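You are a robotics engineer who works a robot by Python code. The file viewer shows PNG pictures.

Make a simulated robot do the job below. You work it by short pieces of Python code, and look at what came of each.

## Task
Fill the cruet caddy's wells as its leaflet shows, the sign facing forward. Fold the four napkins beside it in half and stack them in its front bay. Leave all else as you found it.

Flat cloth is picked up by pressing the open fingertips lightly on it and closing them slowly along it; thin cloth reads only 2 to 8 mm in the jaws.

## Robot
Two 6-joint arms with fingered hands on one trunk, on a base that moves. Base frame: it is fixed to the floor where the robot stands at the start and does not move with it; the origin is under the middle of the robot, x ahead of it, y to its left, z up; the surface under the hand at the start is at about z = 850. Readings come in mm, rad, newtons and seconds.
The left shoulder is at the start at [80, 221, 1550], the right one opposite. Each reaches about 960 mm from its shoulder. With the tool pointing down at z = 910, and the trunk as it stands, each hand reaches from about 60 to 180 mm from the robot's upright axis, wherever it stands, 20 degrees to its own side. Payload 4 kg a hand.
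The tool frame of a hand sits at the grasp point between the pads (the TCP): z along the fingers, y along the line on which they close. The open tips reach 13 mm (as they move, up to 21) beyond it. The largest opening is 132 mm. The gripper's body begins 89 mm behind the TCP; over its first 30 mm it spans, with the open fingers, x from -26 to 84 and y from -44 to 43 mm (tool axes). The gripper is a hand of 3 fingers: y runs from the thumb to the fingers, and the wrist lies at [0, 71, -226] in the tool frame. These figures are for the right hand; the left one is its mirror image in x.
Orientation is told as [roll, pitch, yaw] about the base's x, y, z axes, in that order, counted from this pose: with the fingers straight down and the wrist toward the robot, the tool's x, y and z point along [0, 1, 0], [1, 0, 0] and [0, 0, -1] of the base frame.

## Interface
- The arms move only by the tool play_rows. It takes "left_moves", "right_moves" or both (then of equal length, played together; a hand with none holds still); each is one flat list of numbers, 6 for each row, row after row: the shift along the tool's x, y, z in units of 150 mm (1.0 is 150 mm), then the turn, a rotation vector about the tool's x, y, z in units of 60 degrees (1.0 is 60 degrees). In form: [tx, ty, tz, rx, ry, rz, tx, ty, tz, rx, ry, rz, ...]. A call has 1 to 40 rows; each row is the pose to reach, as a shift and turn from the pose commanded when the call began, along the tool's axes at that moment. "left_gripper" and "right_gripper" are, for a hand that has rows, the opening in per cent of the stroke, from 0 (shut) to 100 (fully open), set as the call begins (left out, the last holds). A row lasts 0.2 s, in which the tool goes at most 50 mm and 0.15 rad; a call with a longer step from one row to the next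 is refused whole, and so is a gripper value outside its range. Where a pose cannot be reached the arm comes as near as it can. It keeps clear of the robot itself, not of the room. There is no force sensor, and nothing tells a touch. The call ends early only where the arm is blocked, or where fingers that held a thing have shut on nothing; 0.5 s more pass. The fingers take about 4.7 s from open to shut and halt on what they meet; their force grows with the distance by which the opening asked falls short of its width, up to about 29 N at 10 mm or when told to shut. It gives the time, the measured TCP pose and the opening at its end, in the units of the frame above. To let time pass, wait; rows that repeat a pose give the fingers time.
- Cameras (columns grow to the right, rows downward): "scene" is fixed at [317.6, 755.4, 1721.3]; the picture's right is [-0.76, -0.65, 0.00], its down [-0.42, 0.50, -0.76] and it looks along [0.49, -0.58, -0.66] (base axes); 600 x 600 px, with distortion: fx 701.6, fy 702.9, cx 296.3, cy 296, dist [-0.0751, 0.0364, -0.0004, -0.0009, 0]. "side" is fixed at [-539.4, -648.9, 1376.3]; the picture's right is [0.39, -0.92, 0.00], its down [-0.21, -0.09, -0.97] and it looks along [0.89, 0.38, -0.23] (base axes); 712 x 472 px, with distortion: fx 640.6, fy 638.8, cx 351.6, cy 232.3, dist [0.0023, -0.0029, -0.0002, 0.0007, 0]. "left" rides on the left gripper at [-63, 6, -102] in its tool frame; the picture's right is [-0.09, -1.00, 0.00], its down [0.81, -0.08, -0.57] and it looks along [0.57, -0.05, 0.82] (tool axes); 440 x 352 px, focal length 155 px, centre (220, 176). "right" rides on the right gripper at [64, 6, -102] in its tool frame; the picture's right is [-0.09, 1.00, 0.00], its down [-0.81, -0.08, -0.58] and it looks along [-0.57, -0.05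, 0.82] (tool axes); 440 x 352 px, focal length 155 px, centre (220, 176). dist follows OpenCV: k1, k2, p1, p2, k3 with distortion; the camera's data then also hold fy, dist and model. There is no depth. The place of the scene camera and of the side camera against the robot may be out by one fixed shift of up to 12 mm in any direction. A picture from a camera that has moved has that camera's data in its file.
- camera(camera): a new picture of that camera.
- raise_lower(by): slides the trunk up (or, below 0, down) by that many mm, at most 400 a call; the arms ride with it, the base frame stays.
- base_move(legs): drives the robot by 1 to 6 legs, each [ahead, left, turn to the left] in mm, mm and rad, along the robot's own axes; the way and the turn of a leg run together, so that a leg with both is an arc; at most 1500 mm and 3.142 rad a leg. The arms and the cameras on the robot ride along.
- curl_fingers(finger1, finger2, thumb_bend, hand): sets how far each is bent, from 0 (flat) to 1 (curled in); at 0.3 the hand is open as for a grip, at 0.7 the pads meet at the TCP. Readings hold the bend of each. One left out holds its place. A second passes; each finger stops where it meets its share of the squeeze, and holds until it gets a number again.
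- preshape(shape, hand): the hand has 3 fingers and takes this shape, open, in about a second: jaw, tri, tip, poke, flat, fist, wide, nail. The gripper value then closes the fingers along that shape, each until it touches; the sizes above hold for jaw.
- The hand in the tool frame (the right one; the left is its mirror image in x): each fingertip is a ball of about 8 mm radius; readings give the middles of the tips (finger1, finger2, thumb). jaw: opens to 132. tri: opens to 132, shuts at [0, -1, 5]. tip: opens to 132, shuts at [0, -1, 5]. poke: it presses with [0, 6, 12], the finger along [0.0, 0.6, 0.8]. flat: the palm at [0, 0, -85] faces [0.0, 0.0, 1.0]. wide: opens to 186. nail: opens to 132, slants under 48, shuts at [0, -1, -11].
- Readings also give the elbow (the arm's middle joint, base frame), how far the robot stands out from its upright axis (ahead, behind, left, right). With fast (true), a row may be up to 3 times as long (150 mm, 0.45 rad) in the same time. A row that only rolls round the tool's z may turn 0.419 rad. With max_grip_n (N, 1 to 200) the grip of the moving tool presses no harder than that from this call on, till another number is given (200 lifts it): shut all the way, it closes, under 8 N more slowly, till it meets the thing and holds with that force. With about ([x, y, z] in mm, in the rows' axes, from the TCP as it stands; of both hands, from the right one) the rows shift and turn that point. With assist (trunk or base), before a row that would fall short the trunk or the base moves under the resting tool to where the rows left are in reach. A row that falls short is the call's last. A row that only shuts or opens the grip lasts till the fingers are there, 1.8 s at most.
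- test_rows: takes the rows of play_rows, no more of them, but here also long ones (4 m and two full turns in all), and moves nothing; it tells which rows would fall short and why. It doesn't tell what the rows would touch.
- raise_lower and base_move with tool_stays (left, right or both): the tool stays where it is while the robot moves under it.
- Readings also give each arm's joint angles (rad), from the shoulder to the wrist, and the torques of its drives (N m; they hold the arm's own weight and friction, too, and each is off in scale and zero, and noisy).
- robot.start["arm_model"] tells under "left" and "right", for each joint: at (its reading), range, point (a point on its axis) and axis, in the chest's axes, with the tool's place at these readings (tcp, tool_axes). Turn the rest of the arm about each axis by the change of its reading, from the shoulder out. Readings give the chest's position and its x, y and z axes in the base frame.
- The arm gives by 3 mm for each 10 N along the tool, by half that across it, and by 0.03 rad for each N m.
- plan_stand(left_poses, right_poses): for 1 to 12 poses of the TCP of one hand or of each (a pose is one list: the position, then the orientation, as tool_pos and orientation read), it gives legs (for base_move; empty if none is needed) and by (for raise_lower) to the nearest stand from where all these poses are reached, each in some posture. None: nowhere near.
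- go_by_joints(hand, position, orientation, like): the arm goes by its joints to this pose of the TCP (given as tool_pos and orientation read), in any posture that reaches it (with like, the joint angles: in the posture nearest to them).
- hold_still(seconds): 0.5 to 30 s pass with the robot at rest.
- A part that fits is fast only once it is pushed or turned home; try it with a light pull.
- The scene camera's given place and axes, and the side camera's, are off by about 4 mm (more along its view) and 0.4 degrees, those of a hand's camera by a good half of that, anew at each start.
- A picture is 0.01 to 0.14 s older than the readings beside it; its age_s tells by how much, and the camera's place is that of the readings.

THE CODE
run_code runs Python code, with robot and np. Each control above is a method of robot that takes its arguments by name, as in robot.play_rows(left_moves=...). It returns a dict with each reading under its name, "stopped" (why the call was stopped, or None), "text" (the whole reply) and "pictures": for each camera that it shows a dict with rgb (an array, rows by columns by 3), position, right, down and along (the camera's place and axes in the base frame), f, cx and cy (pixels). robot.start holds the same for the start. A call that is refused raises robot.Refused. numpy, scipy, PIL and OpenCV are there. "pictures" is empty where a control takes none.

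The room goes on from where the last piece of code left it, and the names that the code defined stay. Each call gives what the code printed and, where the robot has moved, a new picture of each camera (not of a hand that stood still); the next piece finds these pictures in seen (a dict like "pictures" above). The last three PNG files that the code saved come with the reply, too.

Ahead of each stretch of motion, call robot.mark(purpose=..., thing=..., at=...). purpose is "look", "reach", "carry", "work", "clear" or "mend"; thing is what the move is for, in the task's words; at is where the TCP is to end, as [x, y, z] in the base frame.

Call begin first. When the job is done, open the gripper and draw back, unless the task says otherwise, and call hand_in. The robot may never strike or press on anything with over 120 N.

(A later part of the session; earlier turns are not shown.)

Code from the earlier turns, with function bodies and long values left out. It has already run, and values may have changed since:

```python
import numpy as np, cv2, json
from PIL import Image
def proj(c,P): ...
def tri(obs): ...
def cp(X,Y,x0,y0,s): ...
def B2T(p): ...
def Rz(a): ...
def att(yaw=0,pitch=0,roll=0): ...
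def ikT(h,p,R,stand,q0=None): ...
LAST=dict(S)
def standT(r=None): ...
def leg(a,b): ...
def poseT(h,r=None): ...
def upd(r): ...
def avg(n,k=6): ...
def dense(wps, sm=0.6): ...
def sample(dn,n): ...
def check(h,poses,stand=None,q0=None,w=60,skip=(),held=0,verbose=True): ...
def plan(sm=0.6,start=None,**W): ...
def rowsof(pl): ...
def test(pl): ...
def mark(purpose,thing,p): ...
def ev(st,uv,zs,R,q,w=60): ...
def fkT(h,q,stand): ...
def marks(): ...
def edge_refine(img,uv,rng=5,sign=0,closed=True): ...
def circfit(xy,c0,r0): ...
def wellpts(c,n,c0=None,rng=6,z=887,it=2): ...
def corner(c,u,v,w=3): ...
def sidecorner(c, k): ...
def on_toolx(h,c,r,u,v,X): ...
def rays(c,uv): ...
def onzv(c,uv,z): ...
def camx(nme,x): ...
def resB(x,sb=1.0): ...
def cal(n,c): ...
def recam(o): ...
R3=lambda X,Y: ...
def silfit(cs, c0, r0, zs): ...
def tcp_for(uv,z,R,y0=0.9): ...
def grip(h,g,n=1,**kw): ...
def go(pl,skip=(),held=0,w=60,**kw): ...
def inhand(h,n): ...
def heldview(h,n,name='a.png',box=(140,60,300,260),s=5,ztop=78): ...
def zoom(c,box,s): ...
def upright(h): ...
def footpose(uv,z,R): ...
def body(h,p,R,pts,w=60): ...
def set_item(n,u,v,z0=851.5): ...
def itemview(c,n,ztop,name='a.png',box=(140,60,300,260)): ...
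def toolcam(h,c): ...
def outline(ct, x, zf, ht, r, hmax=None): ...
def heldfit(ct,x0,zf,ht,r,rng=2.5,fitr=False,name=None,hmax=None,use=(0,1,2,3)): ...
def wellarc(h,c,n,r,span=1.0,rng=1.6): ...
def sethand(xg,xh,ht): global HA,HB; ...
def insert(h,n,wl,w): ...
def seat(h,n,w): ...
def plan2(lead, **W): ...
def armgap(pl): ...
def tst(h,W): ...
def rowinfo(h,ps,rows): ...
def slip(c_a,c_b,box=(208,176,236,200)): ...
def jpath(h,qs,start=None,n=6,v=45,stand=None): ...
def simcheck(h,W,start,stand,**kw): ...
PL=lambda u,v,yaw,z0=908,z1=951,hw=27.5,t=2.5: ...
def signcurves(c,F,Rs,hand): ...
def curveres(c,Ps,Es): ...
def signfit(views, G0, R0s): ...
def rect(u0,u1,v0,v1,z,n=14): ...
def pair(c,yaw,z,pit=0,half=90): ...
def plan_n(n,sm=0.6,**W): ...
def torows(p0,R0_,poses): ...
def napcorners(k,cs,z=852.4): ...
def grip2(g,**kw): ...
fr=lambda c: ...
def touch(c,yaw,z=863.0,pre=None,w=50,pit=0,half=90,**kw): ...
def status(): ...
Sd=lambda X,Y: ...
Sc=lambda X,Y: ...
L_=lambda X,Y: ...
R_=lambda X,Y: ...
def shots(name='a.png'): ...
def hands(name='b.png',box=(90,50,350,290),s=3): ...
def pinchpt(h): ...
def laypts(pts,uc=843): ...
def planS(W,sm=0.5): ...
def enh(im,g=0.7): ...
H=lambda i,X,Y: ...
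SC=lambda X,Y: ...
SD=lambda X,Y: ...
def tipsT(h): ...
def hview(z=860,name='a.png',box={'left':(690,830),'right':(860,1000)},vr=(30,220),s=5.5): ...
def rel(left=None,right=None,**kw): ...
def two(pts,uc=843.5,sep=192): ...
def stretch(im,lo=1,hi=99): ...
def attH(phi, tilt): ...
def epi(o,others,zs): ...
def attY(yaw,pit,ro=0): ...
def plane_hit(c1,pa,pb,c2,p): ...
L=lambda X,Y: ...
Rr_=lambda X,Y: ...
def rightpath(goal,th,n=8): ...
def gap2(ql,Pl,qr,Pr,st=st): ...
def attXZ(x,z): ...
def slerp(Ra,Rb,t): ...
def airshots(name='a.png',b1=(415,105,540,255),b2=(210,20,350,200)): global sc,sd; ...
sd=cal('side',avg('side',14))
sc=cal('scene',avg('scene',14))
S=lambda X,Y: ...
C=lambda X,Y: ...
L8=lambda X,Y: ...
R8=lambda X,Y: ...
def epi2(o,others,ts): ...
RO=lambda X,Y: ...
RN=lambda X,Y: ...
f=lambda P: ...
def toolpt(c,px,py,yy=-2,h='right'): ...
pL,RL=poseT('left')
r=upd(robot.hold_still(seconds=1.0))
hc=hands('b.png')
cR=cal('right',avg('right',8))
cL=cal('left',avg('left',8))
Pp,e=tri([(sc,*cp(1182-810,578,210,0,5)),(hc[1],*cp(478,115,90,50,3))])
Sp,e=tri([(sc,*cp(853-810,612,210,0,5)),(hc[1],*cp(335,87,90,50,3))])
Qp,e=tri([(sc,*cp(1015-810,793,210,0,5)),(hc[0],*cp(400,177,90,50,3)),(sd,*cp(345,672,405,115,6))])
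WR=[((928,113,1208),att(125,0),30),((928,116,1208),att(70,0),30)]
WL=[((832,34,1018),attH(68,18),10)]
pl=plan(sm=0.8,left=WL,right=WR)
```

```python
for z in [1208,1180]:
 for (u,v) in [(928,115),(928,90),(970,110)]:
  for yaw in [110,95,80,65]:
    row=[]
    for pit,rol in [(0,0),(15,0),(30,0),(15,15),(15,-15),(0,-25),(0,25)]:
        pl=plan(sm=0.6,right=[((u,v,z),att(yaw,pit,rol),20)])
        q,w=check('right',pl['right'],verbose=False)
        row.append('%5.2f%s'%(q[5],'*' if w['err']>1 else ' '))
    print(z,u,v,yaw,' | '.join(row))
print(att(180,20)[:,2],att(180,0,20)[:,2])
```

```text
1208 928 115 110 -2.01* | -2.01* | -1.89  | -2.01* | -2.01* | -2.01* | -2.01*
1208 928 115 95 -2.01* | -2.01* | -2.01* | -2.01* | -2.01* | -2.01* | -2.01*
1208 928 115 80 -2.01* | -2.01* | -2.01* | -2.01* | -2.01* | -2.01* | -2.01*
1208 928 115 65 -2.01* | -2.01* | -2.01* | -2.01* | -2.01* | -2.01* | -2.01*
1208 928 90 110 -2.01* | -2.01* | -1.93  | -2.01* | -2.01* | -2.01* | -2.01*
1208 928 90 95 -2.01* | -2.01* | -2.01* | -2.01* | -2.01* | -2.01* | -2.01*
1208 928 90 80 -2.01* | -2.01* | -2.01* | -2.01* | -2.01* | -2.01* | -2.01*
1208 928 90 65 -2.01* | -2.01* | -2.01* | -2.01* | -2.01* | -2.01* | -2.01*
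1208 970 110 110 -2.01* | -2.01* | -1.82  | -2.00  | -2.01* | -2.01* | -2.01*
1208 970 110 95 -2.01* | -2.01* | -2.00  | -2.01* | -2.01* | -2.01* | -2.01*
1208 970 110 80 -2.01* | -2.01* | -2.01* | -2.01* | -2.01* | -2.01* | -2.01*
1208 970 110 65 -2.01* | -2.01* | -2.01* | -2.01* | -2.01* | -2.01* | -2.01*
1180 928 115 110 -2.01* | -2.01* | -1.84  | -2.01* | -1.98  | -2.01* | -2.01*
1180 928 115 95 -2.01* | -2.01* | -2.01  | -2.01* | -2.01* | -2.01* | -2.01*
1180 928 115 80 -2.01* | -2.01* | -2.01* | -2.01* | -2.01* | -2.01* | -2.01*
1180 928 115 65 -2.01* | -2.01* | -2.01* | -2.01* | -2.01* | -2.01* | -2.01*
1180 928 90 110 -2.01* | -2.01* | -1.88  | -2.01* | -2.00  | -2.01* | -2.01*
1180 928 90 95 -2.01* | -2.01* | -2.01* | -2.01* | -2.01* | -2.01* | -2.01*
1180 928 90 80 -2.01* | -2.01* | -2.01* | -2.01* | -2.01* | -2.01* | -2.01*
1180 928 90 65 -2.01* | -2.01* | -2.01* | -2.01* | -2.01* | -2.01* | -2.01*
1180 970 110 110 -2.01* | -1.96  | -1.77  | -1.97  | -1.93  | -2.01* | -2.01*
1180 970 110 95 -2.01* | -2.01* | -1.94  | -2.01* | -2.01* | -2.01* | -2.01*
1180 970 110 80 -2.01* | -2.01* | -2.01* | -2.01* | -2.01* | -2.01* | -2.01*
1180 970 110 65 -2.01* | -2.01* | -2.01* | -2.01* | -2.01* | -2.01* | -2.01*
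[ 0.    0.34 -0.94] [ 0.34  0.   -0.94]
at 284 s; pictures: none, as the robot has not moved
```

```python
st=standT()
qR=np.array(LAST['right_joint angles']); qL=np.array(LAST['left_joint angles'])
def attL(yaw,pit,rol):
    # pitch and roll about the hand's own axes, yaw about the vertical
    return Rz(np.radians(yaw-180))@att(180,pit,rol)
for (u,v,z) in [(928,115,1180),(970,130,1180),(990,150,1175)]:
  print(u,v,z)
  for yaw in [180,160,145,130,115]:
    row=[]
    for pit,rol in [(0,0),(0,20),(0,40),(25,0),(25,20),(25,40),(50,0),(50,20),(50,40)]:
        pl=plan(sm=0.6,right=[((u,v,z),attL(yaw,pit,rol),30)])
        q,w=check('right',pl['right'],verbose=False)
        row.append('%5.2f%s'%(q[5],'*' if w['err']>1 else ' '))
    print('  ',yaw,' | '.join(row))
for tgt in [(880,60,975),(920,80,975),(950,100,975)]:
  row=[]
  for phi in [80,90,100,110]:
    for tilt in [15,35]:
        pl=plan(sm=0.6,left=[(tgt,attH(phi,tilt),30)])
        q,w=check('left',pl['left'],verbose=False)
        row.append('%d/%d %5.2f%s'%(phi,tilt,q[5],'*' if w['err']>1 else ' '))
  print(tgt,' | '.join(row))
```

```text
928 115 1180
   180 -1.64  | -1.72  | -1.74  | -1.13  | -1.27  | -1.36  | -0.75  | -0.85  | -0.91 
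   160 -1.75  | -1.88  | -1.93  | -1.42  | -1.56  | -1.63  | -1.26  | -1.29  | -1.31 
   145 -1.86  | -2.00  | -2.01* | -1.64  | -1.75  | -1.81  | -1.54  | -1.54  | -1.54 
   130 -1.99  | -2.01* | -2.01* | -1.84  | -1.93  | -1.99  | -1.78  | -1.76  | -1.75 
   115 -2.01* | -2.01* | -2.01* | -2.01* | -2.01* | -2.01* | -1.99  | -1.96  | -1.95 
970 130 1180
   180 -1.62  | -1.67  | -1.68* | -1.06  | -1.18  | -1.26  | -0.55  | -0.67  | -0.75 
   160 -1.71  | -1.82  | -1.87  | -1.32  | -1.47  | -1.54  | -1.11  | -1.16  | -1.19 
   145 -1.81  | -1.95  | -2.01* | -1.54  | -1.67  | -1.73  | -1.42  | -1.44  | -1.44 
   130 -1.93  | -2.01* | -2.01* | -1.76  | -1.85  | -1.91  | -1.68  | -1.67  | -1.66 
   115 -2.01* | -2.01* | -2.01* | -1.95  | -2.01* | -2.01* | -1.90  | -1.88  | -1.86 
990 150 1175
   180 -1.59  | -1.62* | -1.62* | -1.02  | -1.11  | -1.18  | -0.43  | -0.55  | -0.63 
   160 -1.67  | -1.77  | -1.82  | -1.25  | -1.40  | -1.47  | -1.00  | -1.06  | -1.10 
   145 -1.76  | -1.89  | -1.96  | -1.47  | -1.60  | -1.67  | -1.33  | -1.36  | -1.37 
   130 -1.88  | -2.01* | -2.01* | -1.69  | -1.79  | -1.85  | -1.60  | -1.60  | -1.60 
   115 -2.01* | -2.01* | -2.01* | -1.89  | -1.97  | -2.01* | -1.83  | -1.82  | -1.81 
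(880, 60, 975) 80/15 -1.71  | 80/35 -1.70  | 90/15 -1.87  | 90/35 -1.85  | 100/15 -1.99  | 100/35 -1.99  | 110/15 -2.01* | 110/35 -2.01*
(920, 80, 975) 80/15 -1.69  | 80/35 -1.69  | 90/15 -1.84  | 90/35 -1.84  | 100/15 -1.95  | 100/35 -1.96  | 110/15 -1.98  | 110/35 -2.01*
(950, 100, 975) 80/15 -1.66  | 80/35 -1.66  | 90/15 -1.80  | 90/35 -1.81  | 100/15 -1.88  | 100/35 -1.92  | 110/15 -2.00* | 110/35 -1.99
at 284 s; pictures: none, as the robot has not moved
```

```python
WR=[((928,122,1203),attL(146,22,36),30)]
WL=[((864,8,1008),attH(86,18),14)]
dn={h:dense([(*poseT(h),0)]+[(np.array(w[0],float),w[1],w[2]) for w in ws],0.8) for h,ws in (('left',WL),('right',WR))}
pl={h:sample(d,11) for h,d in dn.items()}
print(len(pl['left']),armgap(pl))
mark('mend','red napkin',(864,8,1008))
r=go(pl,w=45)
r=upd(robot.hold_still(seconds=1.0))
print(r['stopped'],poseT('left')[0],poseT('right')[0],r['right_fingertips'],r['left_fingertips'])
airshots('a.png',(405,115,540,265),(210,0,360,180)); hc=hands('b.png')
```

```text
11 50
left {'err': 0.05, 'margin': 0.03, 'leaf': 306.0, 'items': 184.6, 'jump': 0.19} salt q [-1.41 -0.16  0.    1.46 -1.18 -1.97  0.2 ] elbow [ 603. -259. 1203.]
right {'err': 0.01, 'margin': 0.16, 'leaf': 326.9, 'items': 262.9, 'jump': 0.14} sign q [-0.78  0.24  0.    1.82 -1.26 -1.83 -2.69] elbow [ 978. -171. 1224.]
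left 11 rows; at [ 864.3    7.4 1007.7] err [ 0.3 -0.6 -0.3] rot [ 0.09  0.11 -0.24] w 43.0
right 11 rows; at [ 928.9  122.1 1203.1] err [0.9 0.1 0.1] rot [-0.22 -0.11  0.06] w 0.0
None [ 864.      7.51 1007.4 ] [ 928.66  122.16 1203.1 ] [[12.7, 1.1, 4.9], [-11.9, 1.7, 5.9], [0.6, -5.8, 4.0]] [[-12.1, 29.4, 3.9], [12.1, 29.4, 4.7], [0.0, -29.9, 3.8]]
at 292 s; pictures: scene, right, left, side, a.png, b.png
```

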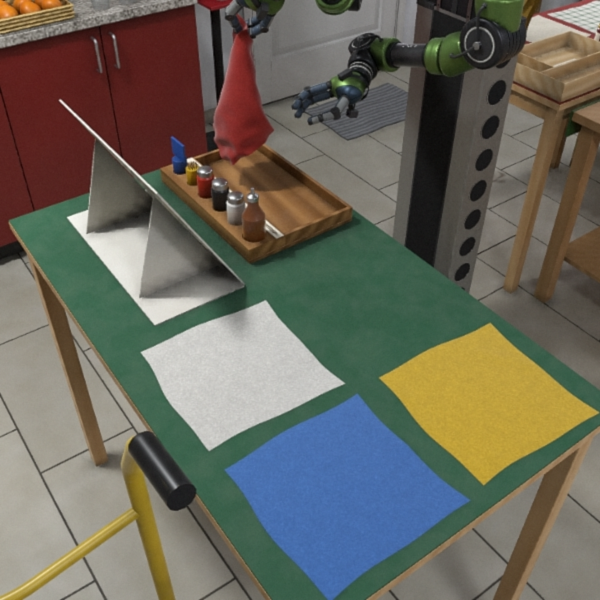

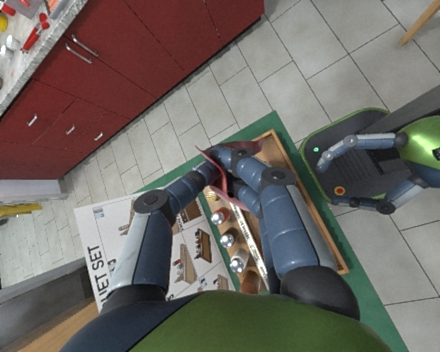

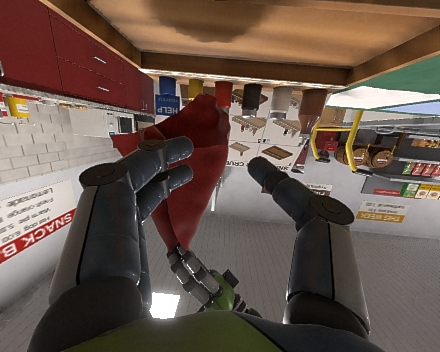

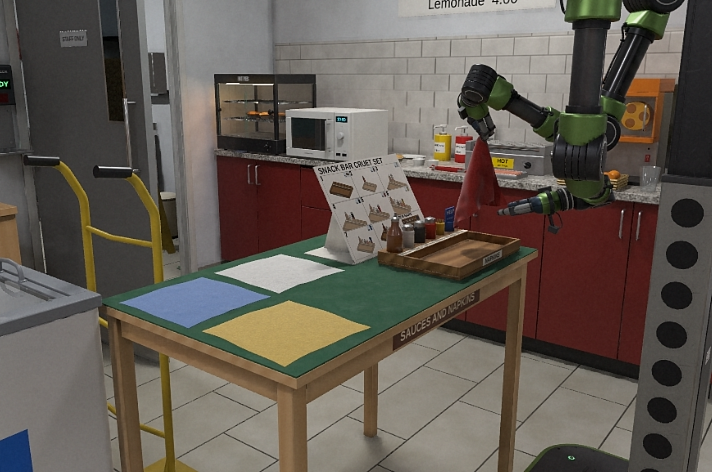

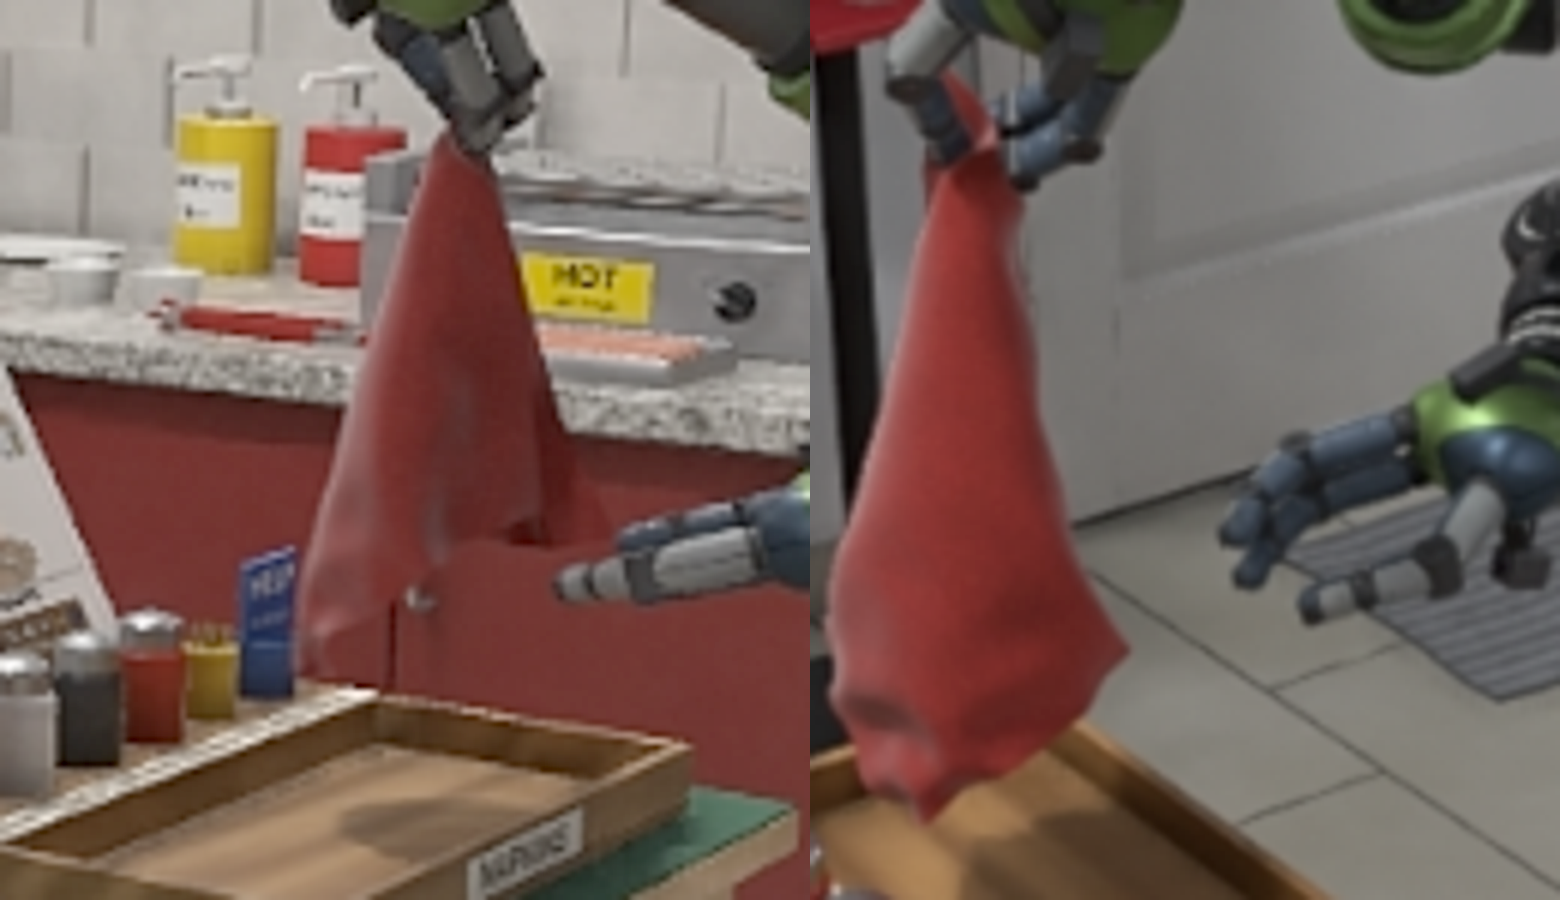

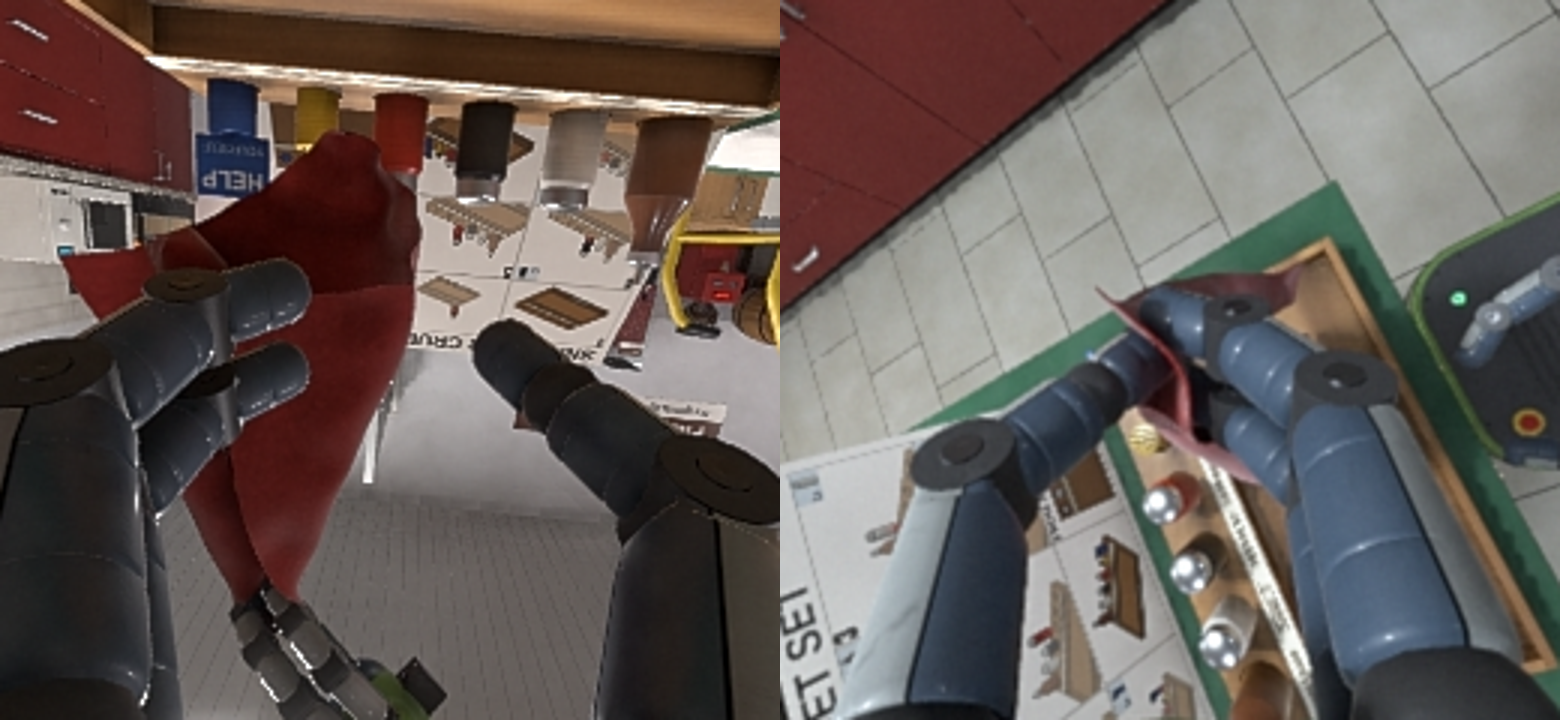

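```python
cL=cal('left',avg('left',12)); sd=cal('side',avg('side',16))
def redenh(im):
    f=im.astype(float); f=255*np.clip(f/150.,0,1)**0.8; return f.astype(np.uint8)
Image.fromarray(np.hstack([redenh(zoom(cL,(105,90,240,255),6)),redenh(zoom(sd,(448,150,523,240),11))])).save('a.png')
Sp,e=tri([(hc[0],*cp(63,258,90,50,3)),(hc[1],*cp(525,270,90,50,3))]); print('S',B2T(Sp),e,(proj(sd,Sp)[0]-[448,150]+.5)*11+[810,0],(proj(sc,Sp)[0]-[210,0]+.5)*5+[810,0])
epi2((sc,*cp(320,650,210,0,5)),[(sd,448-810/11,150,11),(cL,105,90,6)],range(1330,1500,15))
```

```text
S [990.09  69.74 997.55] [2.9, 2.9] [1451.96  599.84] [1015.26  525.2 ]
   1330 [ 695.5  203.  1099.4] [[457.0, 312.0], [1166.0, 632.0]]
   1345 [ 706.6  195.6 1092.5] [[505.0, 337.0], [1148.0, 619.0]]
   1360 [ 717.7  188.3 1085.6] [[554.0, 362.0], [1129.0, 606.0]]
   1375 [ 728.8  180.9 1078.6] [[602.0, 387.0], [1109.0, 591.0]]
   1390 [ 739.9  173.6 1071.7] [[650.0, 412.0], [1088.0, 576.0]]
   1405 [ 751.   166.2 1064.8] [[697.0, 437.0], [1065.0, 560.0]]
   1420 [ 762.1  158.9 1057.8] [[745.0, 461.0], [1041.0, 542.0]]
   1435 [ 773.2  151.5 1050.9] [[791.0, 485.0], [1015.0, 524.0]]
   1450 [ 784.3  144.2 1044. ] [[838.0, 509.0], [988.0, 504.0]]
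   1465 [ 795.3  136.9 1037. ] [[884.0, 533.0], [958.0, 483.0]]
   1480 [ 806.4  129.5 1030.1] [[930.0, 557.0], [927.0, 460.0]]
   1495 [ 817.5  122.2 1023.2] [[976.0, 581.0], [893.0, 436.0]]
at 292 s; pictures: a.png
```

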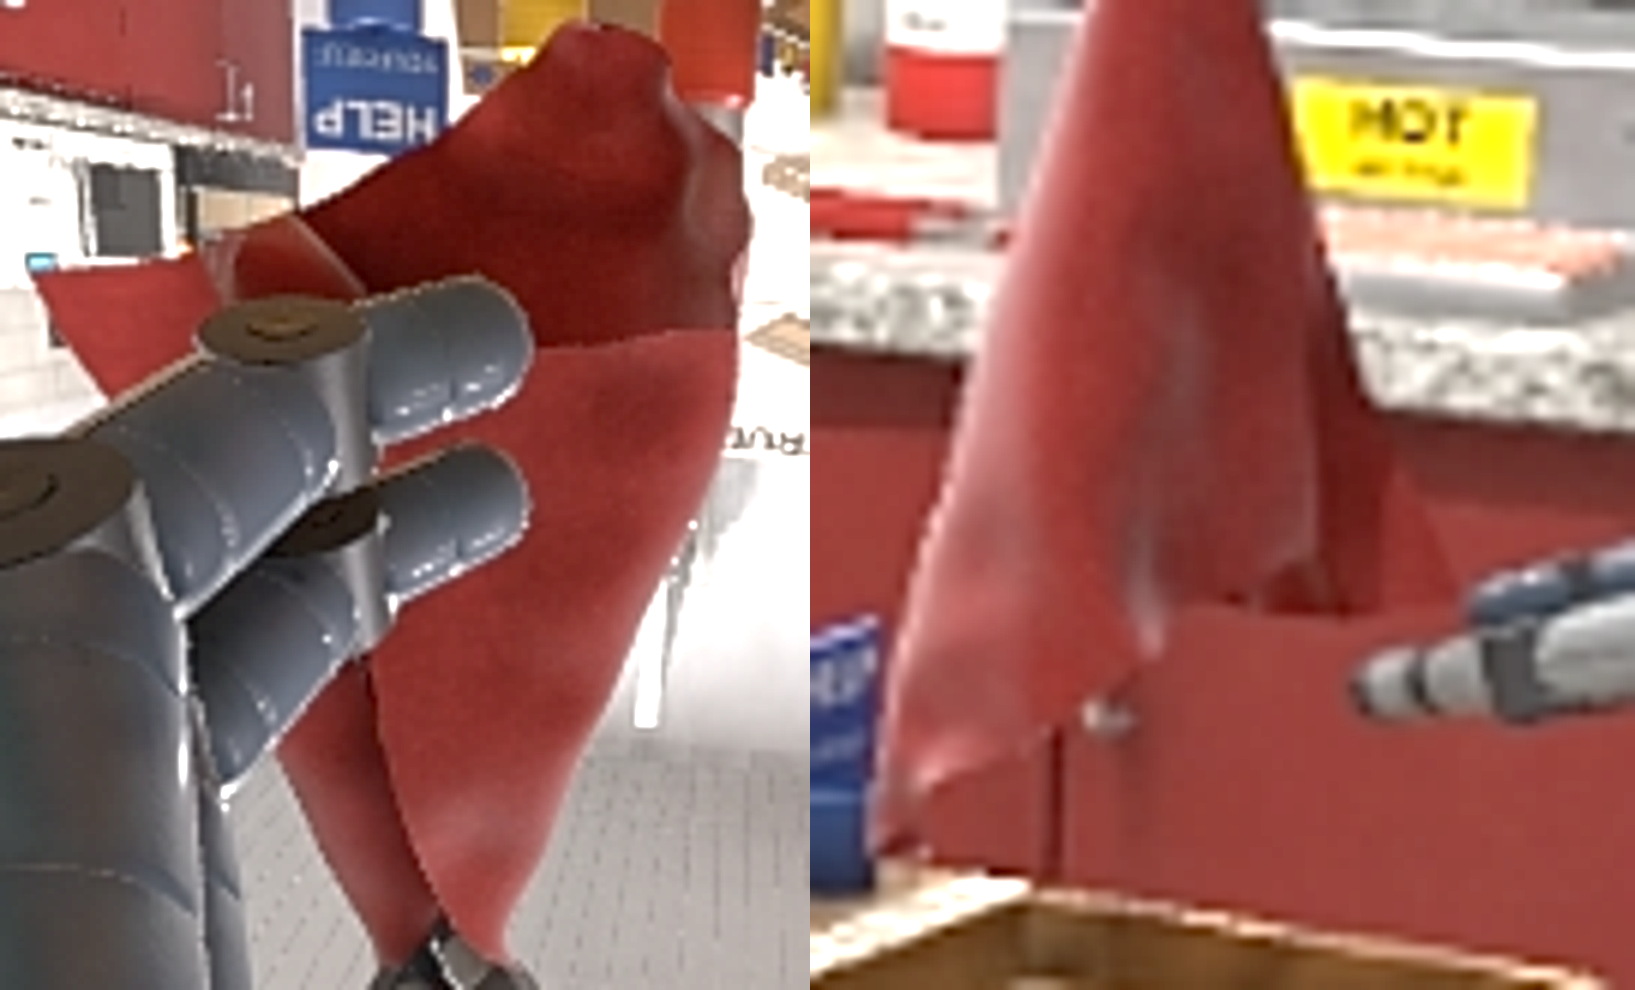

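```python
cs=lambda X,Y:cp(X-810,Y,448,150,11)
cl=lambda X,Y:cp(X,Y,105,90,6)
for nm,a,b in [('P',(370,368),(1315,556))]:
    X,e=tri([(cL,*cl(*a)),(sd,*cs(*b))]); print(nm,B2T(X).round(1),e,(proj(sc,X)[0]-[210,0]+.5)*5+[810,0])
print('side P ray'); epi2((sd,*cs(1315,556)),[(cL,105,90,6),(sc,210-162,0,5)],range(1830,1960,12))
print('scene fold ray'); epi2((sc,*cp(320,650,210,0,5)),[(sd,448-810/11,150,11),(cL,105,90,6)],range(1500,1600,12))
for y in [(368,680),(385,790),(410,870)]:
    print('edge',plane_hit(sd,cs(1315,556),cs(1300,250),cL,cl(*y)).round(1))
for y in [(540,348),(640,338),(730,330)]:
    print('bottom',plane_hit(sd,cs(1315,556),cs(1170,605),cL,cl(*y)).round(1))
```

```text
P [ 936.    85.4 1014.2] [1.7, 1.7] [1049.72  543.63]
side P ray
   1830 [ 865.1   51.7 1030.5] [[687.0, 530.0], [1203.0, 548.0]]
   1842 [ 875.8   56.7 1028.3] [[632.0, 505.0], [1180.0, 547.0]]
   1854 [ 886.5   61.7 1026.1] [[579.0, 481.0], [1157.0, 546.0]]
   1866 [ 897.2   66.6 1023.9] [[529.0, 458.0], [1134.0, 544.0]]
   1878 [ 907.9   71.6 1021.7] [[482.0, 437.0], [1111.0, 543.0]]
   1890 [ 918.6   76.6 1019.5] [[436.0, 416.0], [1088.0, 542.0]]
   1902 [ 929.2   81.5 1017.2] [[393.0, 397.0], [1065.0, 540.0]]
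   1914 [ 939.9   86.5 1015. ] [[351.0, 378.0], [1043.0, 539.0]]
   1926 [ 950.6   91.5 1012.8] [[311.0, 360.0], [1021.0, 538.0]]
   1938 [ 961.3   96.5 1010.6] [[273.0, 342.0], [998.0, 537.0]]
   1950 [ 972.   101.4 1008.4] [[236.0, 326.0], [977.0, 536.0]]
scene fold ray
   1500 [ 821.2  119.7 1020.9] [[991.0, 589.0], [881.0, 427.0]]
   1512 [ 830.1  113.8 1015.3] [[1027.0, 607.0], [851.0, 406.0]]
   1524 [ 839.   108.  1009.8] [[1063.0, 626.0], [819.0, 383.0]]
   1536 [ 847.8  102.1 1004.2] [[1099.0, 644.0], [785.0, 358.0]]
   1548 [856.7  96.2 998.7] [[1135.0, 663.0], [748.0, 332.0]]
   1560 [865.6  90.3 993.1] [[1171.0, 681.0], [709.0, 304.0]]
   1572 [874.5  84.5 987.6] [[1206.0, 699.0], [667.0, 274.0]]
   1584 [883.3  78.6 982.1] [[1241.0, 718.0], [621.0, 241.0]]
   1596 [892.2  72.7 976.5] [[1276.0, 736.0], [572.0, 206.0]]
edge [ 940.7   95.4 1091. ]
edge [ 937.5   97.5 1123.2]
edge [ 930.8   96.8 1146.4]
bottom [ 903.1  103.7 1007.4]
bottom [ 881.2  111.5 1003.9]
bottom [ 860.4  118.5 1000.8]
at 292 s; pictures: none, as the robot has not moved
```

```python
for y in [(30,272),(110,266),(190,257)]:
    print('S bottom',plane_hit(sd,cs(1470,605),cs(1350,618),cL,cl(*y)).round(1))
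for y in [(30,272),(70,340),(108,397)]:
    print('S edge',plane_hit(sd,cs(1470,605),cs(1392,460),cL,cl(*y)).round(1))
cRr=lambda X,Y:cp(X,Y,90,50,3)
for y in [(525,270),(470,274),(420,274)]:
    print('S top-cam',plane_hit(cL,cl(30,272),cl(190,257),hc[1],cRr(*y)).round(1))
for z in [1170,1130]:
  print(z)
  for yaw in [120,100,80,60,40,20,0]:
    row=[]
    for pit,rol in [(0,0),(30,0),(50,0),(70,0),(0,-45),(30,-45),(50,-45),(30,-70)]:
        q0=qR.copy(); q0[6]=-2.85*yaw/180-0.3; q0[4]=-1.0
        q,e,pts=ikT('right',np.array((945,120,z)),att(yaw,pit,rol),st,q0=q0)
        row.append('%4.1f %5.2f %4.1f%s'%(q[4],q[5],q[6],'*' if e>1 else ' '))
    print('  %3d'%yaw,'|'.join(row))
```

```text
S bottom [989.6  62.9 997. ]
S bottom [981.5  73.5 995.5]
S bottom [973.3  87.  993.3]
S edge [991.5  65.5 997.2]
S edge [ 992.    74.9 1010.8]
S edge [ 990.5   82.5 1023.4]
S top-cam [988.   71.4 996.4]
S top-cam [1003.9  105.   998.1]
S top-cam [1021.6  136.6 1000.2]
1170
  120 -0.8 -2.01 -2.1*|-1.0 -1.67 -1.6 |-1.3 -1.49 -1.2 |-1.6 -1.45 -0.7 | 0.2 -1.85 -1.9 |-0.1 -1.35 -1.5 |-0.6 -1.12 -0.9 | 0.4 -1.19 -1.6 
  100 -0.9 -2.01 -1.8*|-1.0 -1.90 -1.4 |-1.2 -1.69 -1.0 |-1.4 -1.58 -0.5 | 0.1 -2.01 -1.6*|-0.1 -1.63 -1.2 |-0.4 -1.32 -0.8 | 0.4 -1.47 -1.3 
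   80 -0.9 -2.01 -1.6*|-0.9 -2.01 -1.1*|-1.0 -1.86 -0.8 |-1.2 -1.67 -0.3 | 0.1 -2.01 -1.3*| 0.0 -1.86 -1.0 |-0.2 -1.50 -0.6 | 0.5 -1.71 -1.0 
   60 -1.0 -2.01 -1.4*|-0.8 -2.01 -0.9*|-0.8 -1.99 -0.5 |-1.0 -1.71 -0.1 | 0.3 -2.01 -1.0*| 0.2 -2.01 -0.7*| 0.1 -1.64 -0.4 | 0.7 -1.90 -0.8 
   40 -0.9 -2.01 -1.1*|-0.6 -2.01 -0.5*|-0.6 -2.01 -0.2*|-0.7 -1.70  0.1 | 0.6 -2.01 -0.5*| 0.4 -2.01 -0.4*| 0.3 -1.73 -0.2 | 0.9 -2.01 -0.5*
   20 -0.9 -2.01 -0.7*|-0.3 -2.01 -0.1*|-0.3 -2.01  0.1*|-0.5 -1.63  0.3 | 0.9 -2.01  0.0*| 0.7 -2.01 -0.0*| 0.6 -1.76  0.0 | 1.1 -2.01 -0.2*
    0  0.9 -2.01  1.0*| 0.1 -2.01  0.4*|-0.1 -2.01  0.4*|-0.3 -1.51  0.5 | 1.2 -2.01  0.5*| 0.9 -2.01  0.3*| 0.8 -1.74  0.2 | 1.3 -2.01  0.2*
1130
  120 -0.8 -1.95 -2.0 |-1.0 -1.60 -1.5 |-1.3 -1.45 -1.1 |-1.6 -1.45 -0.6 | 0.1 -1.73 -1.9 |-0.2 -1.22 -1.4 |-0.6 -1.02 -0.8 | 0.4 -1.08 -1.6 
  100 -0.8 -2.01 -1.7*|-1.0 -1.83 -1.3 |-1.2 -1.64 -0.9 |-1.4 -1.56 -0.4 | 0.1 -1.96 -1.6 |-0.1 -1.50 -1.2 |-0.4 -1.21 -0.7 | 0.4 -1.35 -1.3 
   80 -0.8 -2.01 -1.5*|-0.9 -2.01 -1.0*|-1.0 -1.80 -0.7 |-1.2 -1.63 -0.2 | 0.1 -2.01 -1.4*| 0.0 -1.73 -1.0 |-0.2 -1.37 -0.6 | 0.5 -1.60 -1.1 
   60 -0.8 -2.01 -1.2*|-0.7 -2.01 -0.7*|-0.8 -1.91 -0.4 |-1.0 -1.64 -0.0 | 0.2 -2.01 -1.0*| 0.2 -1.92 -0.7 | 0.1 -1.50 -0.4 | 0.7 -1.80 -0.8 
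   40 -0.6 -2.01 -0.8*|-0.5 -2.01 -0.4*|-0.6 -1.96 -0.1 |-0.7 -1.61  0.2 | 0.4 -2.01 -0.6*| 0.4 -2.01 -0.4*| 0.3 -1.60 -0.3 | 0.8 -1.95 -0.6 
   20 -0.2 -2.01 -0.2*|-0.2 -2.01 -0.0*|-0.3 -1.96  0.1 |-0.5 -1.52  0.4 | 0.8 -2.01 -0.2*| 0.6 -2.01 -0.1*| 0.5 -1.65 -0.1 | 1.0 -2.01 -0.3*
    0  0.6 -2.01  0.7*| 0.1 -2.01  0.4*|-0.1 -1.89  0.4 |-0.3 -1.39  0.5 | 1.1 -2.01  0.3*| 0.9 -2.01  0.2*| 0.8 -1.65  0.1 | 1.2 -2.01  0.0*
at 292 s; pictures: none, as the robot has not moved
```

```python
cR=cal('right',avg('right',16)); sd=cal('side',avg('side',24))
a=enh(zoom(cR,(205,125,280,175),11),0.9)
z=zoom(sd,(480,175,515,215),20).astype(float); g=z[...,0]; g=np.clip((g-60)/(125-60),0,1)*255
b=np.repeat(g[...,None],3,2).astype(np.uint8)
H=800; A=np.zeros((H,a.shape[1],3),np.uint8); A[:a.shape[0]]=a
Image.fromarray(np.hstack([A,b])).save('a.png'); print(a.shape)
print(B2T(np.array(cL['position'])),B2T(np.array(cR['position'])))
epi2((cL,*cl(190,257)),[(cR,205,125,11),(sd,480-825/20,175,20)],range(190,290,10))
epi2((cL,*cl(30,272)),[(cR,205,125,11),(sd,480-825/20,175,20)],range(200,250,10))
```

```text
(550, 825, 3)
[ 861.57 -107.79  979.82] [ 902.6    84.2  1321.18]
   190 [955.9  56.7 991.2] [[818.0, 285.0], [1333.0, 680.0]]
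   200 [960.9  65.4 991.8] [[760.0, 284.0], [1293.0, 663.0]]
   210 [965.9  74.  992.4] [[703.0, 282.0], [1253.0, 647.0]]
   220 [970.8  82.7 993. ] [[648.0, 281.0], [1213.0, 630.0]]
   230 [975.8  91.4 993.6] [[593.0, 279.0], [1173.0, 614.0]]
   240 [980.8 100.  994.2] [[539.0, 278.0], [1134.0, 598.0]]
   250 [985.7 108.7 994.8] [[486.0, 277.0], [1095.0, 582.0]]
   260 [990.7 117.3 995.4] [[435.0, 275.0], [1057.0, 566.0]]
   270 [995.7 126.  996. ] [[384.0, 274.0], [1019.0, 550.0]]
   280 [1000.6  134.7  996.6] [[334.0, 273.0], [981.0, 535.0]]
   200 [981.2  51.7 995.8] [[781.0, 145.0], [1441.0, 626.0]]
   210 [987.2  59.7 996.6] [[724.0, 138.0], [1407.0, 608.0]]
   220 [993.2  67.6 997.4] [[668.0, 131.0], [1374.0, 590.0]]
   230 [999.1  75.6 998.2] [[613.0, 124.0], [1342.0, 572.0]]
   240 [1005.1   83.6  999. ] [[559.0, 118.0], [1309.0, 554.0]]
at 292 s; pictures: a.png
```

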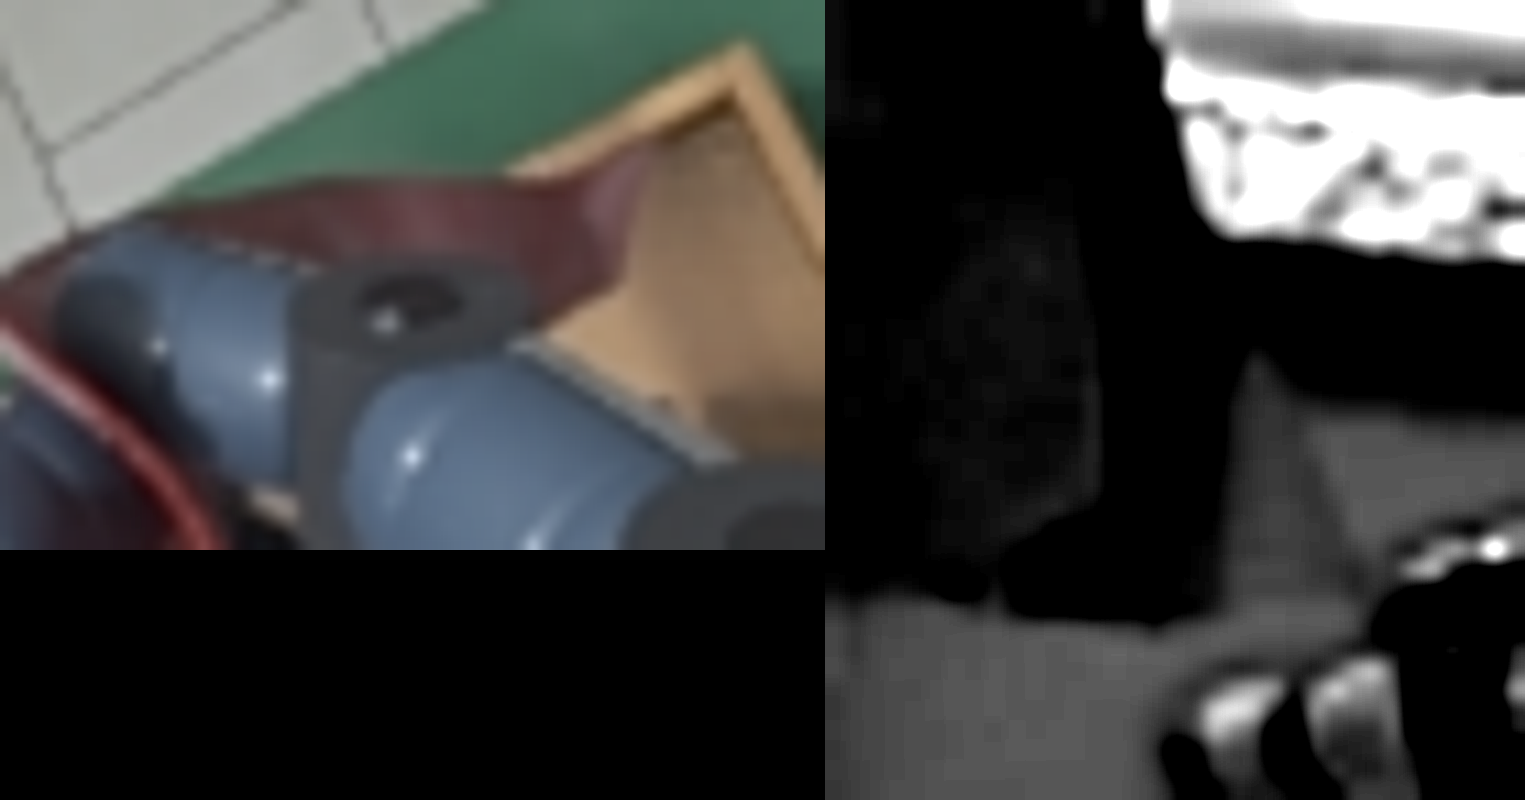

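```python
G=np.array([979,100,1019.])
for phi in [100,105,110,115]:
    RG=attH(phi,22); pre=G-RG[:,2]*55
    pl=plan(sm=0.6,left=[((925,18,1030),attH(min(phi,94),20),30),(pre,RG,30),(G,RG,15)])
    q,w=check('left',pl['left'],w=30,verbose=False); print(phi,q.round(2),round(w['err'],1),round(w['margin'],3),armgap(pl),robot.test_rows(**rowsof(pl))['text'][:60])
```

```text
100 [-1.22  0.38  0.    0.87 -1.07 -1.99  0.26] 34.6 0.0 -32 left hand would fall short: row 2, 3, 4, 5, 6, 7, 8, 9, 10 (
105 [-1.21  0.47  0.    0.74 -1.01 -2.01  0.35] 46.1 0.0 -45 left hand would fall short: row 2, 3, 4, 5, 6, 7, 8, 9, 10, 
110 [-1.2   0.57  0.    0.56 -0.93 -2.01  0.46] 55.2 0.0 -66 left hand would fall short: row 2, 3, 4, 5, 6, 7, 8, 9, 10, 
115 [-1.19  0.73  0.    0.26 -0.82 -2.    0.62] 61.5 0.0 -75 left hand would fall short: row 2, 3, 4, 5, 6, 7, 8, 9, 10,
at 292 s; pictures: scene, side
```

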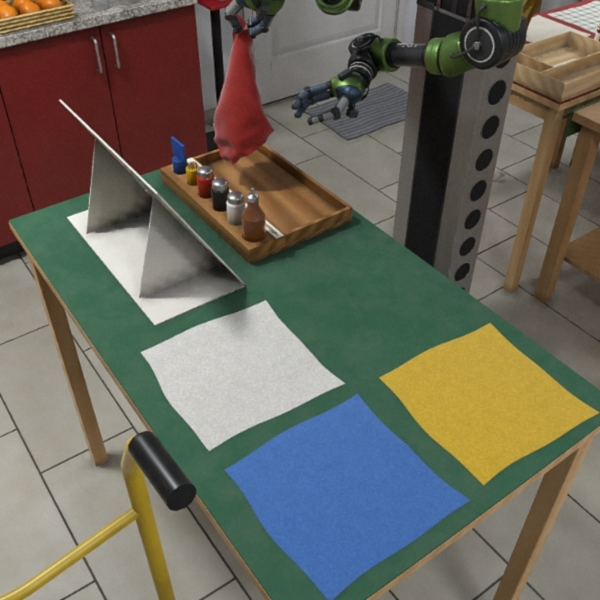

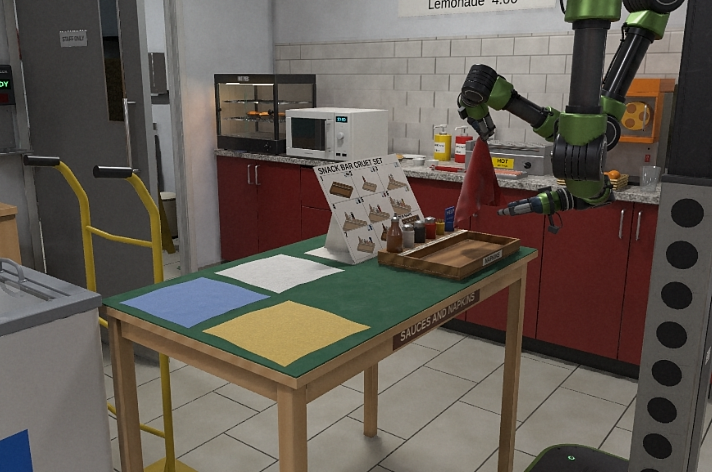

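```python
st=standT()
def feas(h,p,R,st,q0):
    q,e,pts=ikT(h,np.array(p,float),R,st,q0=q0); return q,e
print('yaws 110 90 70 50 30')
for bv,p in [(-342,(928,120,1165)),(-480,(928,120,1165)),(-560,(928,120,1165)),(-620,(928,120,1165)),(-560,(1000,120,1165)),(-560,(928,-100,1080)),(-560,(928,-100,1020)),(-560,(928,-100,960)),(-640,(928,-100,1020)),(-480,(928,-100,1020))]:
    s=(st[0],bv,st[2],st[3])
    for pit in [0,20]:
        q=qR.copy(); row=[]
        for yaw in [140,125,110,90,70,50,30]:
            q,e=feas('right',p,att(yaw,pit),s,q)
            if yaw<120: row.append('%5.2f%s'%(q[5],'*' if e>1 else ' '))
        print(bv,p,pit,' '.join(row))
```

```text
yaws 110 90 70 50 30
-342 (928, 120, 1165) 0 -2.01* -2.01* -2.01* -2.01* -2.01*
-342 (928, 120, 1165) 20 -1.92  -2.01* -2.01* -2.01* -2.01*
-480 (928, 120, 1165) 0 -1.95  -2.01* -2.01* -2.01* -2.01*
-480 (928, 120, 1165) 20 -1.75  -1.96  -2.01* -2.01* -2.01*
-560 (928, 120, 1165) 0 -1.80  -1.97  -2.01* -2.01* -2.01*
-560 (928, 120, 1165) 20 -1.64  -1.84  -2.01* -2.01* -2.01*
-620 (928, 120, 1165) 0 -1.64  -1.72  -1.94* -2.01* -2.01*
-620 (928, 120, 1165) 20 -1.54  -1.73  -1.89  -2.00  -2.01*
-560 (1000, 120, 1165) 0 -1.77  -1.94  -2.01* -2.01* -2.01*
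-560 (1000, 120, 1165) 20 -1.58  -1.79  -1.98  -2.01* -2.01*
-560 (928, -100, 1080) 0 -1.97  -2.01* -2.01* -2.01* -2.01*
-560 (928, -100, 1080) 20 -1.77  -1.98  -2.01* -2.01* -2.01*
-560 (928, -100, 1020) 0 -1.85  -2.01* -2.01* -2.01* -2.01*
-560 (928, -100, 1020) 20 -1.66  -1.86  -2.01* -2.01* -2.01*
-560 (928, -100, 960) 0 -1.71  -1.91  -2.01* -2.01* -2.01*
-560 (928, -100, 960) 20 -1.55  -1.73  -1.88  -1.98  -2.01*
-640 (928, -100, 1020) 0 -1.75  -1.94  -2.01* -2.01* -2.01*
-640 (928, -100, 1020) 20 -1.56  -1.76  -1.93  -2.01* -2.01*
-480 (928, -100, 1020) 0 -1.94  -2.01* -2.01* -2.01* -2.01*
-480 (928, -100, 1020) 20 -1.78  -1.96  -2.01* -2.01* -2.01*
at 292 s; pictures: none, as the robot has not moved
```

```python
for bu,bv in [(843,-480),(843,-540),(843,-600),(900,-540),(780,-540)]:
    s=(bu,bv,st[2],st[3]); print('base',bu,bv)
    for pit,rol in [(0,0),(-15,0),(-30,0),(0,15)]:
        q=qR.copy(); row=[]
        for yaw in [160,145,130,115,100,85]:
            q,e=feas('right',(928,120,1190),attL(yaw,pit,rol),s,q)
            row.append('%5.2f%s'%(q[5],'*' if e>1 else ' '))
        print('   R',pit,rol,' '.join(row))
    for p in [(885,75,990),(900,30,1000)]:
        q=qL.copy(); row=[]
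        for phi in [80,90,100,110,120]:
            q,e=feas('left',p,attH(phi,18),s,q); row.append('%5.2f/%.2f%s'%(q[5],q[3],'*' if e>1 else ' '))
        print('   L',p,' '.join(row))
```

```text
base 843 -480
   R 0 0 -1.61  -1.70  -1.82  -1.95  -2.01* -2.01*
   R -15 0 -1.77  -1.83  -1.91  -2.01  -2.01* -2.01*
   R -30 0 -1.88  -1.92  -1.97  -2.01* -2.01* -2.01*
   R 0 15 -1.68  -1.79  -1.91  -2.01* -2.01* -2.01*
   L (885, 75, 990) -1.36/1.13  -1.55/0.98  -1.70/0.77  -1.77/0.35  -1.94/0.43*
   L (900, 30, 1000) -1.48/1.23  -1.66/1.09  -1.81/0.91  -1.91/0.65  -1.93/0.22*
base 843 -540
   R 0 0 -1.51  -1.61  -1.72  -1.85  -1.98  -2.01*
   R -15 0 -1.65  -1.72  -1.80  -1.89  -1.99  -2.01*
   R -30 0 -1.72  -1.77  -1.84  -1.91  -1.98  -2.01*
   R 0 15 -1.57  -1.68  -1.79  -1.91  -2.01* -2.01*
   L (885, 75, 990) -1.25/0.96  -1.44/0.77  -1.57/0.39  -1.74/0.43* -1.91/0.43*
   L (900, 30, 1000) -1.35/1.10  -1.54/0.94  -1.69/0.70  -1.76/0.27* -1.96/0.43*
base 843 -600
   R 0 0 -1.40  -1.49  -1.60  -1.71  -1.83  -1.93 
   R -15 0 -1.49  -1.56  -1.64  -1.73  -1.83  -1.93 
   R -30 0 -1.42  -1.52  -1.62  -1.72  -1.81  -1.90 
   R 0 15 -1.44  -1.53  -1.62  -1.58  -1.73* -1.86*
   L (885, 75, 990) -1.16/0.69  -1.31/0.03* -1.46/0.03* -1.61/0.03* -1.77/0.03*
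   L (900, 30, 1000) -1.25/0.91  -1.44/0.70  -1.56/0.28* -1.75/0.43* -1.92/0.43*
base 900 -540
   R 0 0 -1.52  -1.62  -1.74  -1.86  -1.99  -2.01*
   R -15 0 -1.64  -1.71  -1.79  -1.89  -1.99  -2.01*
   R -30 0 -1.69  -1.75  -1.82  -1.89  -1.97  -2.01*
   R 0 15 -1.58  -1.69  -1.80  -1.90  -1.99  -2.01*
   L (885, 75, 990) -1.16/1.12  -1.37/0.99  -1.54/0.79  -1.66/0.43  -1.82/0.43*
   L (900, 30, 1000) -1.26/1.25  -1.47/1.13  -1.65/0.97  -1.79/0.74  -1.78/0.07*
base 780 -540
   R 0 0 -1.50  -1.59  -1.69  -1.81  -1.94  -2.01*
   R -15 0 -1.66  -1.71  -1.78  -1.87  -1.97  -2.01*
   R -30 0 -1.74  -1.78  -1.84  -1.91  -1.98  -2.01*
   R 0 15 -1.55  -1.65  -1.77  -1.89  -2.01  -2.01*
   L (885, 75, 990) -1.32/0.68  -1.46/0.29* -1.65/0.43* -1.83/0.43* -2.00/0.43*
   L (900, 30, 1000) -1.42/0.86  -1.58/0.59  -1.75/0.59* -1.92/0.59* -2.01/0.59*
at 292 s; pictures: none, as the robot has not moved
```

```python
pL,RL=poseT('left'); pR,RR=poseT('right'); ok=True
ql,qr=qL.copy(),qR.copy()
for t in np.linspace(0,1,6):
    s=(843+t*42,-342-t*218,st[2],st[3])
    ql,e1=feas('left',pL,RL,s,ql); qr,e2=feas('right',pR,RR,s,qr); ok&=(e1<1 and e2<1)
    print(round(t,1),ql[[3,5]].round(2),qr[[3,5]].round(2),round(e1),round(e2))
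if ok:
    mark('mend','red napkin',pR)
    r=upd(robot.base_move(legs=[leg(standT()[:3],(885,-560,st[2]))],tool_stays='both'))
    print(r['stopped'],standT(),poseT('left')[0],poseT('right')[0])
    WR=[((928,120,1198),attL(102,-10,0),30)]
    WL=[((888,2,1005),attH(90,18),14)]
    dn={h:dense([(*poseT(h),0)]+[(np.array(w[0],float),w[1],w[2]) for w in ws],0.8) for h,ws in (('left',WL),('right',WR))}
    pl={h:sample(d,14) for h,d in dn.items()}
    print(armgap(pl))
    r=go(pl,w=45)
    r=upd(robot.hold_still(seconds=1.0))
    print(r['stopped'],poseT('left')[0],poseT('right')[0],r['right_fingertips'],r['left_fingertips'])
    airshots('a.png',(405,115,540,265),(210,0,360,180)); hc=hands('b.png')
```

```text
0.0 [ 1.46 -1.97] [ 1.82 -1.83] 0 0
0.2 [ 1.46 -1.84] [ 1.68 -1.77] 0 0
0.4 [ 1.44 -1.7 ] [ 1.53 -1.72] 0 0
0.6 [ 1.4  -1.58] [ 1.36 -1.66] 0 0
0.8 [ 1.35 -1.46] [ 1.15 -1.6 ] 0 0
1.0 [ 1.28 -1.36] [ 0.87 -1.53] 0 0
None (np.float64(885.4470037765192), np.float64(-558.9083140401336), np.float64(89.26558382359859), 1579.1) [ 864.03    6.59 1007.1 ] [ 928.22  121.43 1202.7 ]
156
left {'err': 0.05, 'margin': 0.51, 'leaf': 350.18, 'items': 233.16, 'jump': 0.02} pepper q [-0.83  0.1   0.    1.17 -1.34 -1.5   0.08] elbow [ 722. -422. 1210.]
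right {'err': 0.04, 'margin': 0.06, 'leaf': 327.42, 'items': 255.96, 'jump': 0.07} sign q [-0.35  0.8   0.    1.13 -0.56 -1.95 -1.65] elbow [1009. -200. 1346.]
left 14 rows; at [ 888.2    1.8 1005.3] err [ 0.2 -0.2  0.3] rot [-0.21 -0.    0.17] w 43.0
right 14 rows; at [ 928.9  119.4 1198.4] err [ 0.9 -0.6  0.4] rot [-0.21  0.16  0.08] w 0.0
None [ 888.07    1.81 1005.3 ] [ 928.82  119.52 1198.4 ] [[12.2, 2.4, 4.6], [-12.4, 1.1, 6.1], [0.6, -5.8, 4.0]] [[-12.1, 29.4, 3.9], [12.1, 29.4, 4.7], [0.0, -29.9, 3.8]]
at 305 s; pictures: scene, right, left, side, a.png, b.png
```

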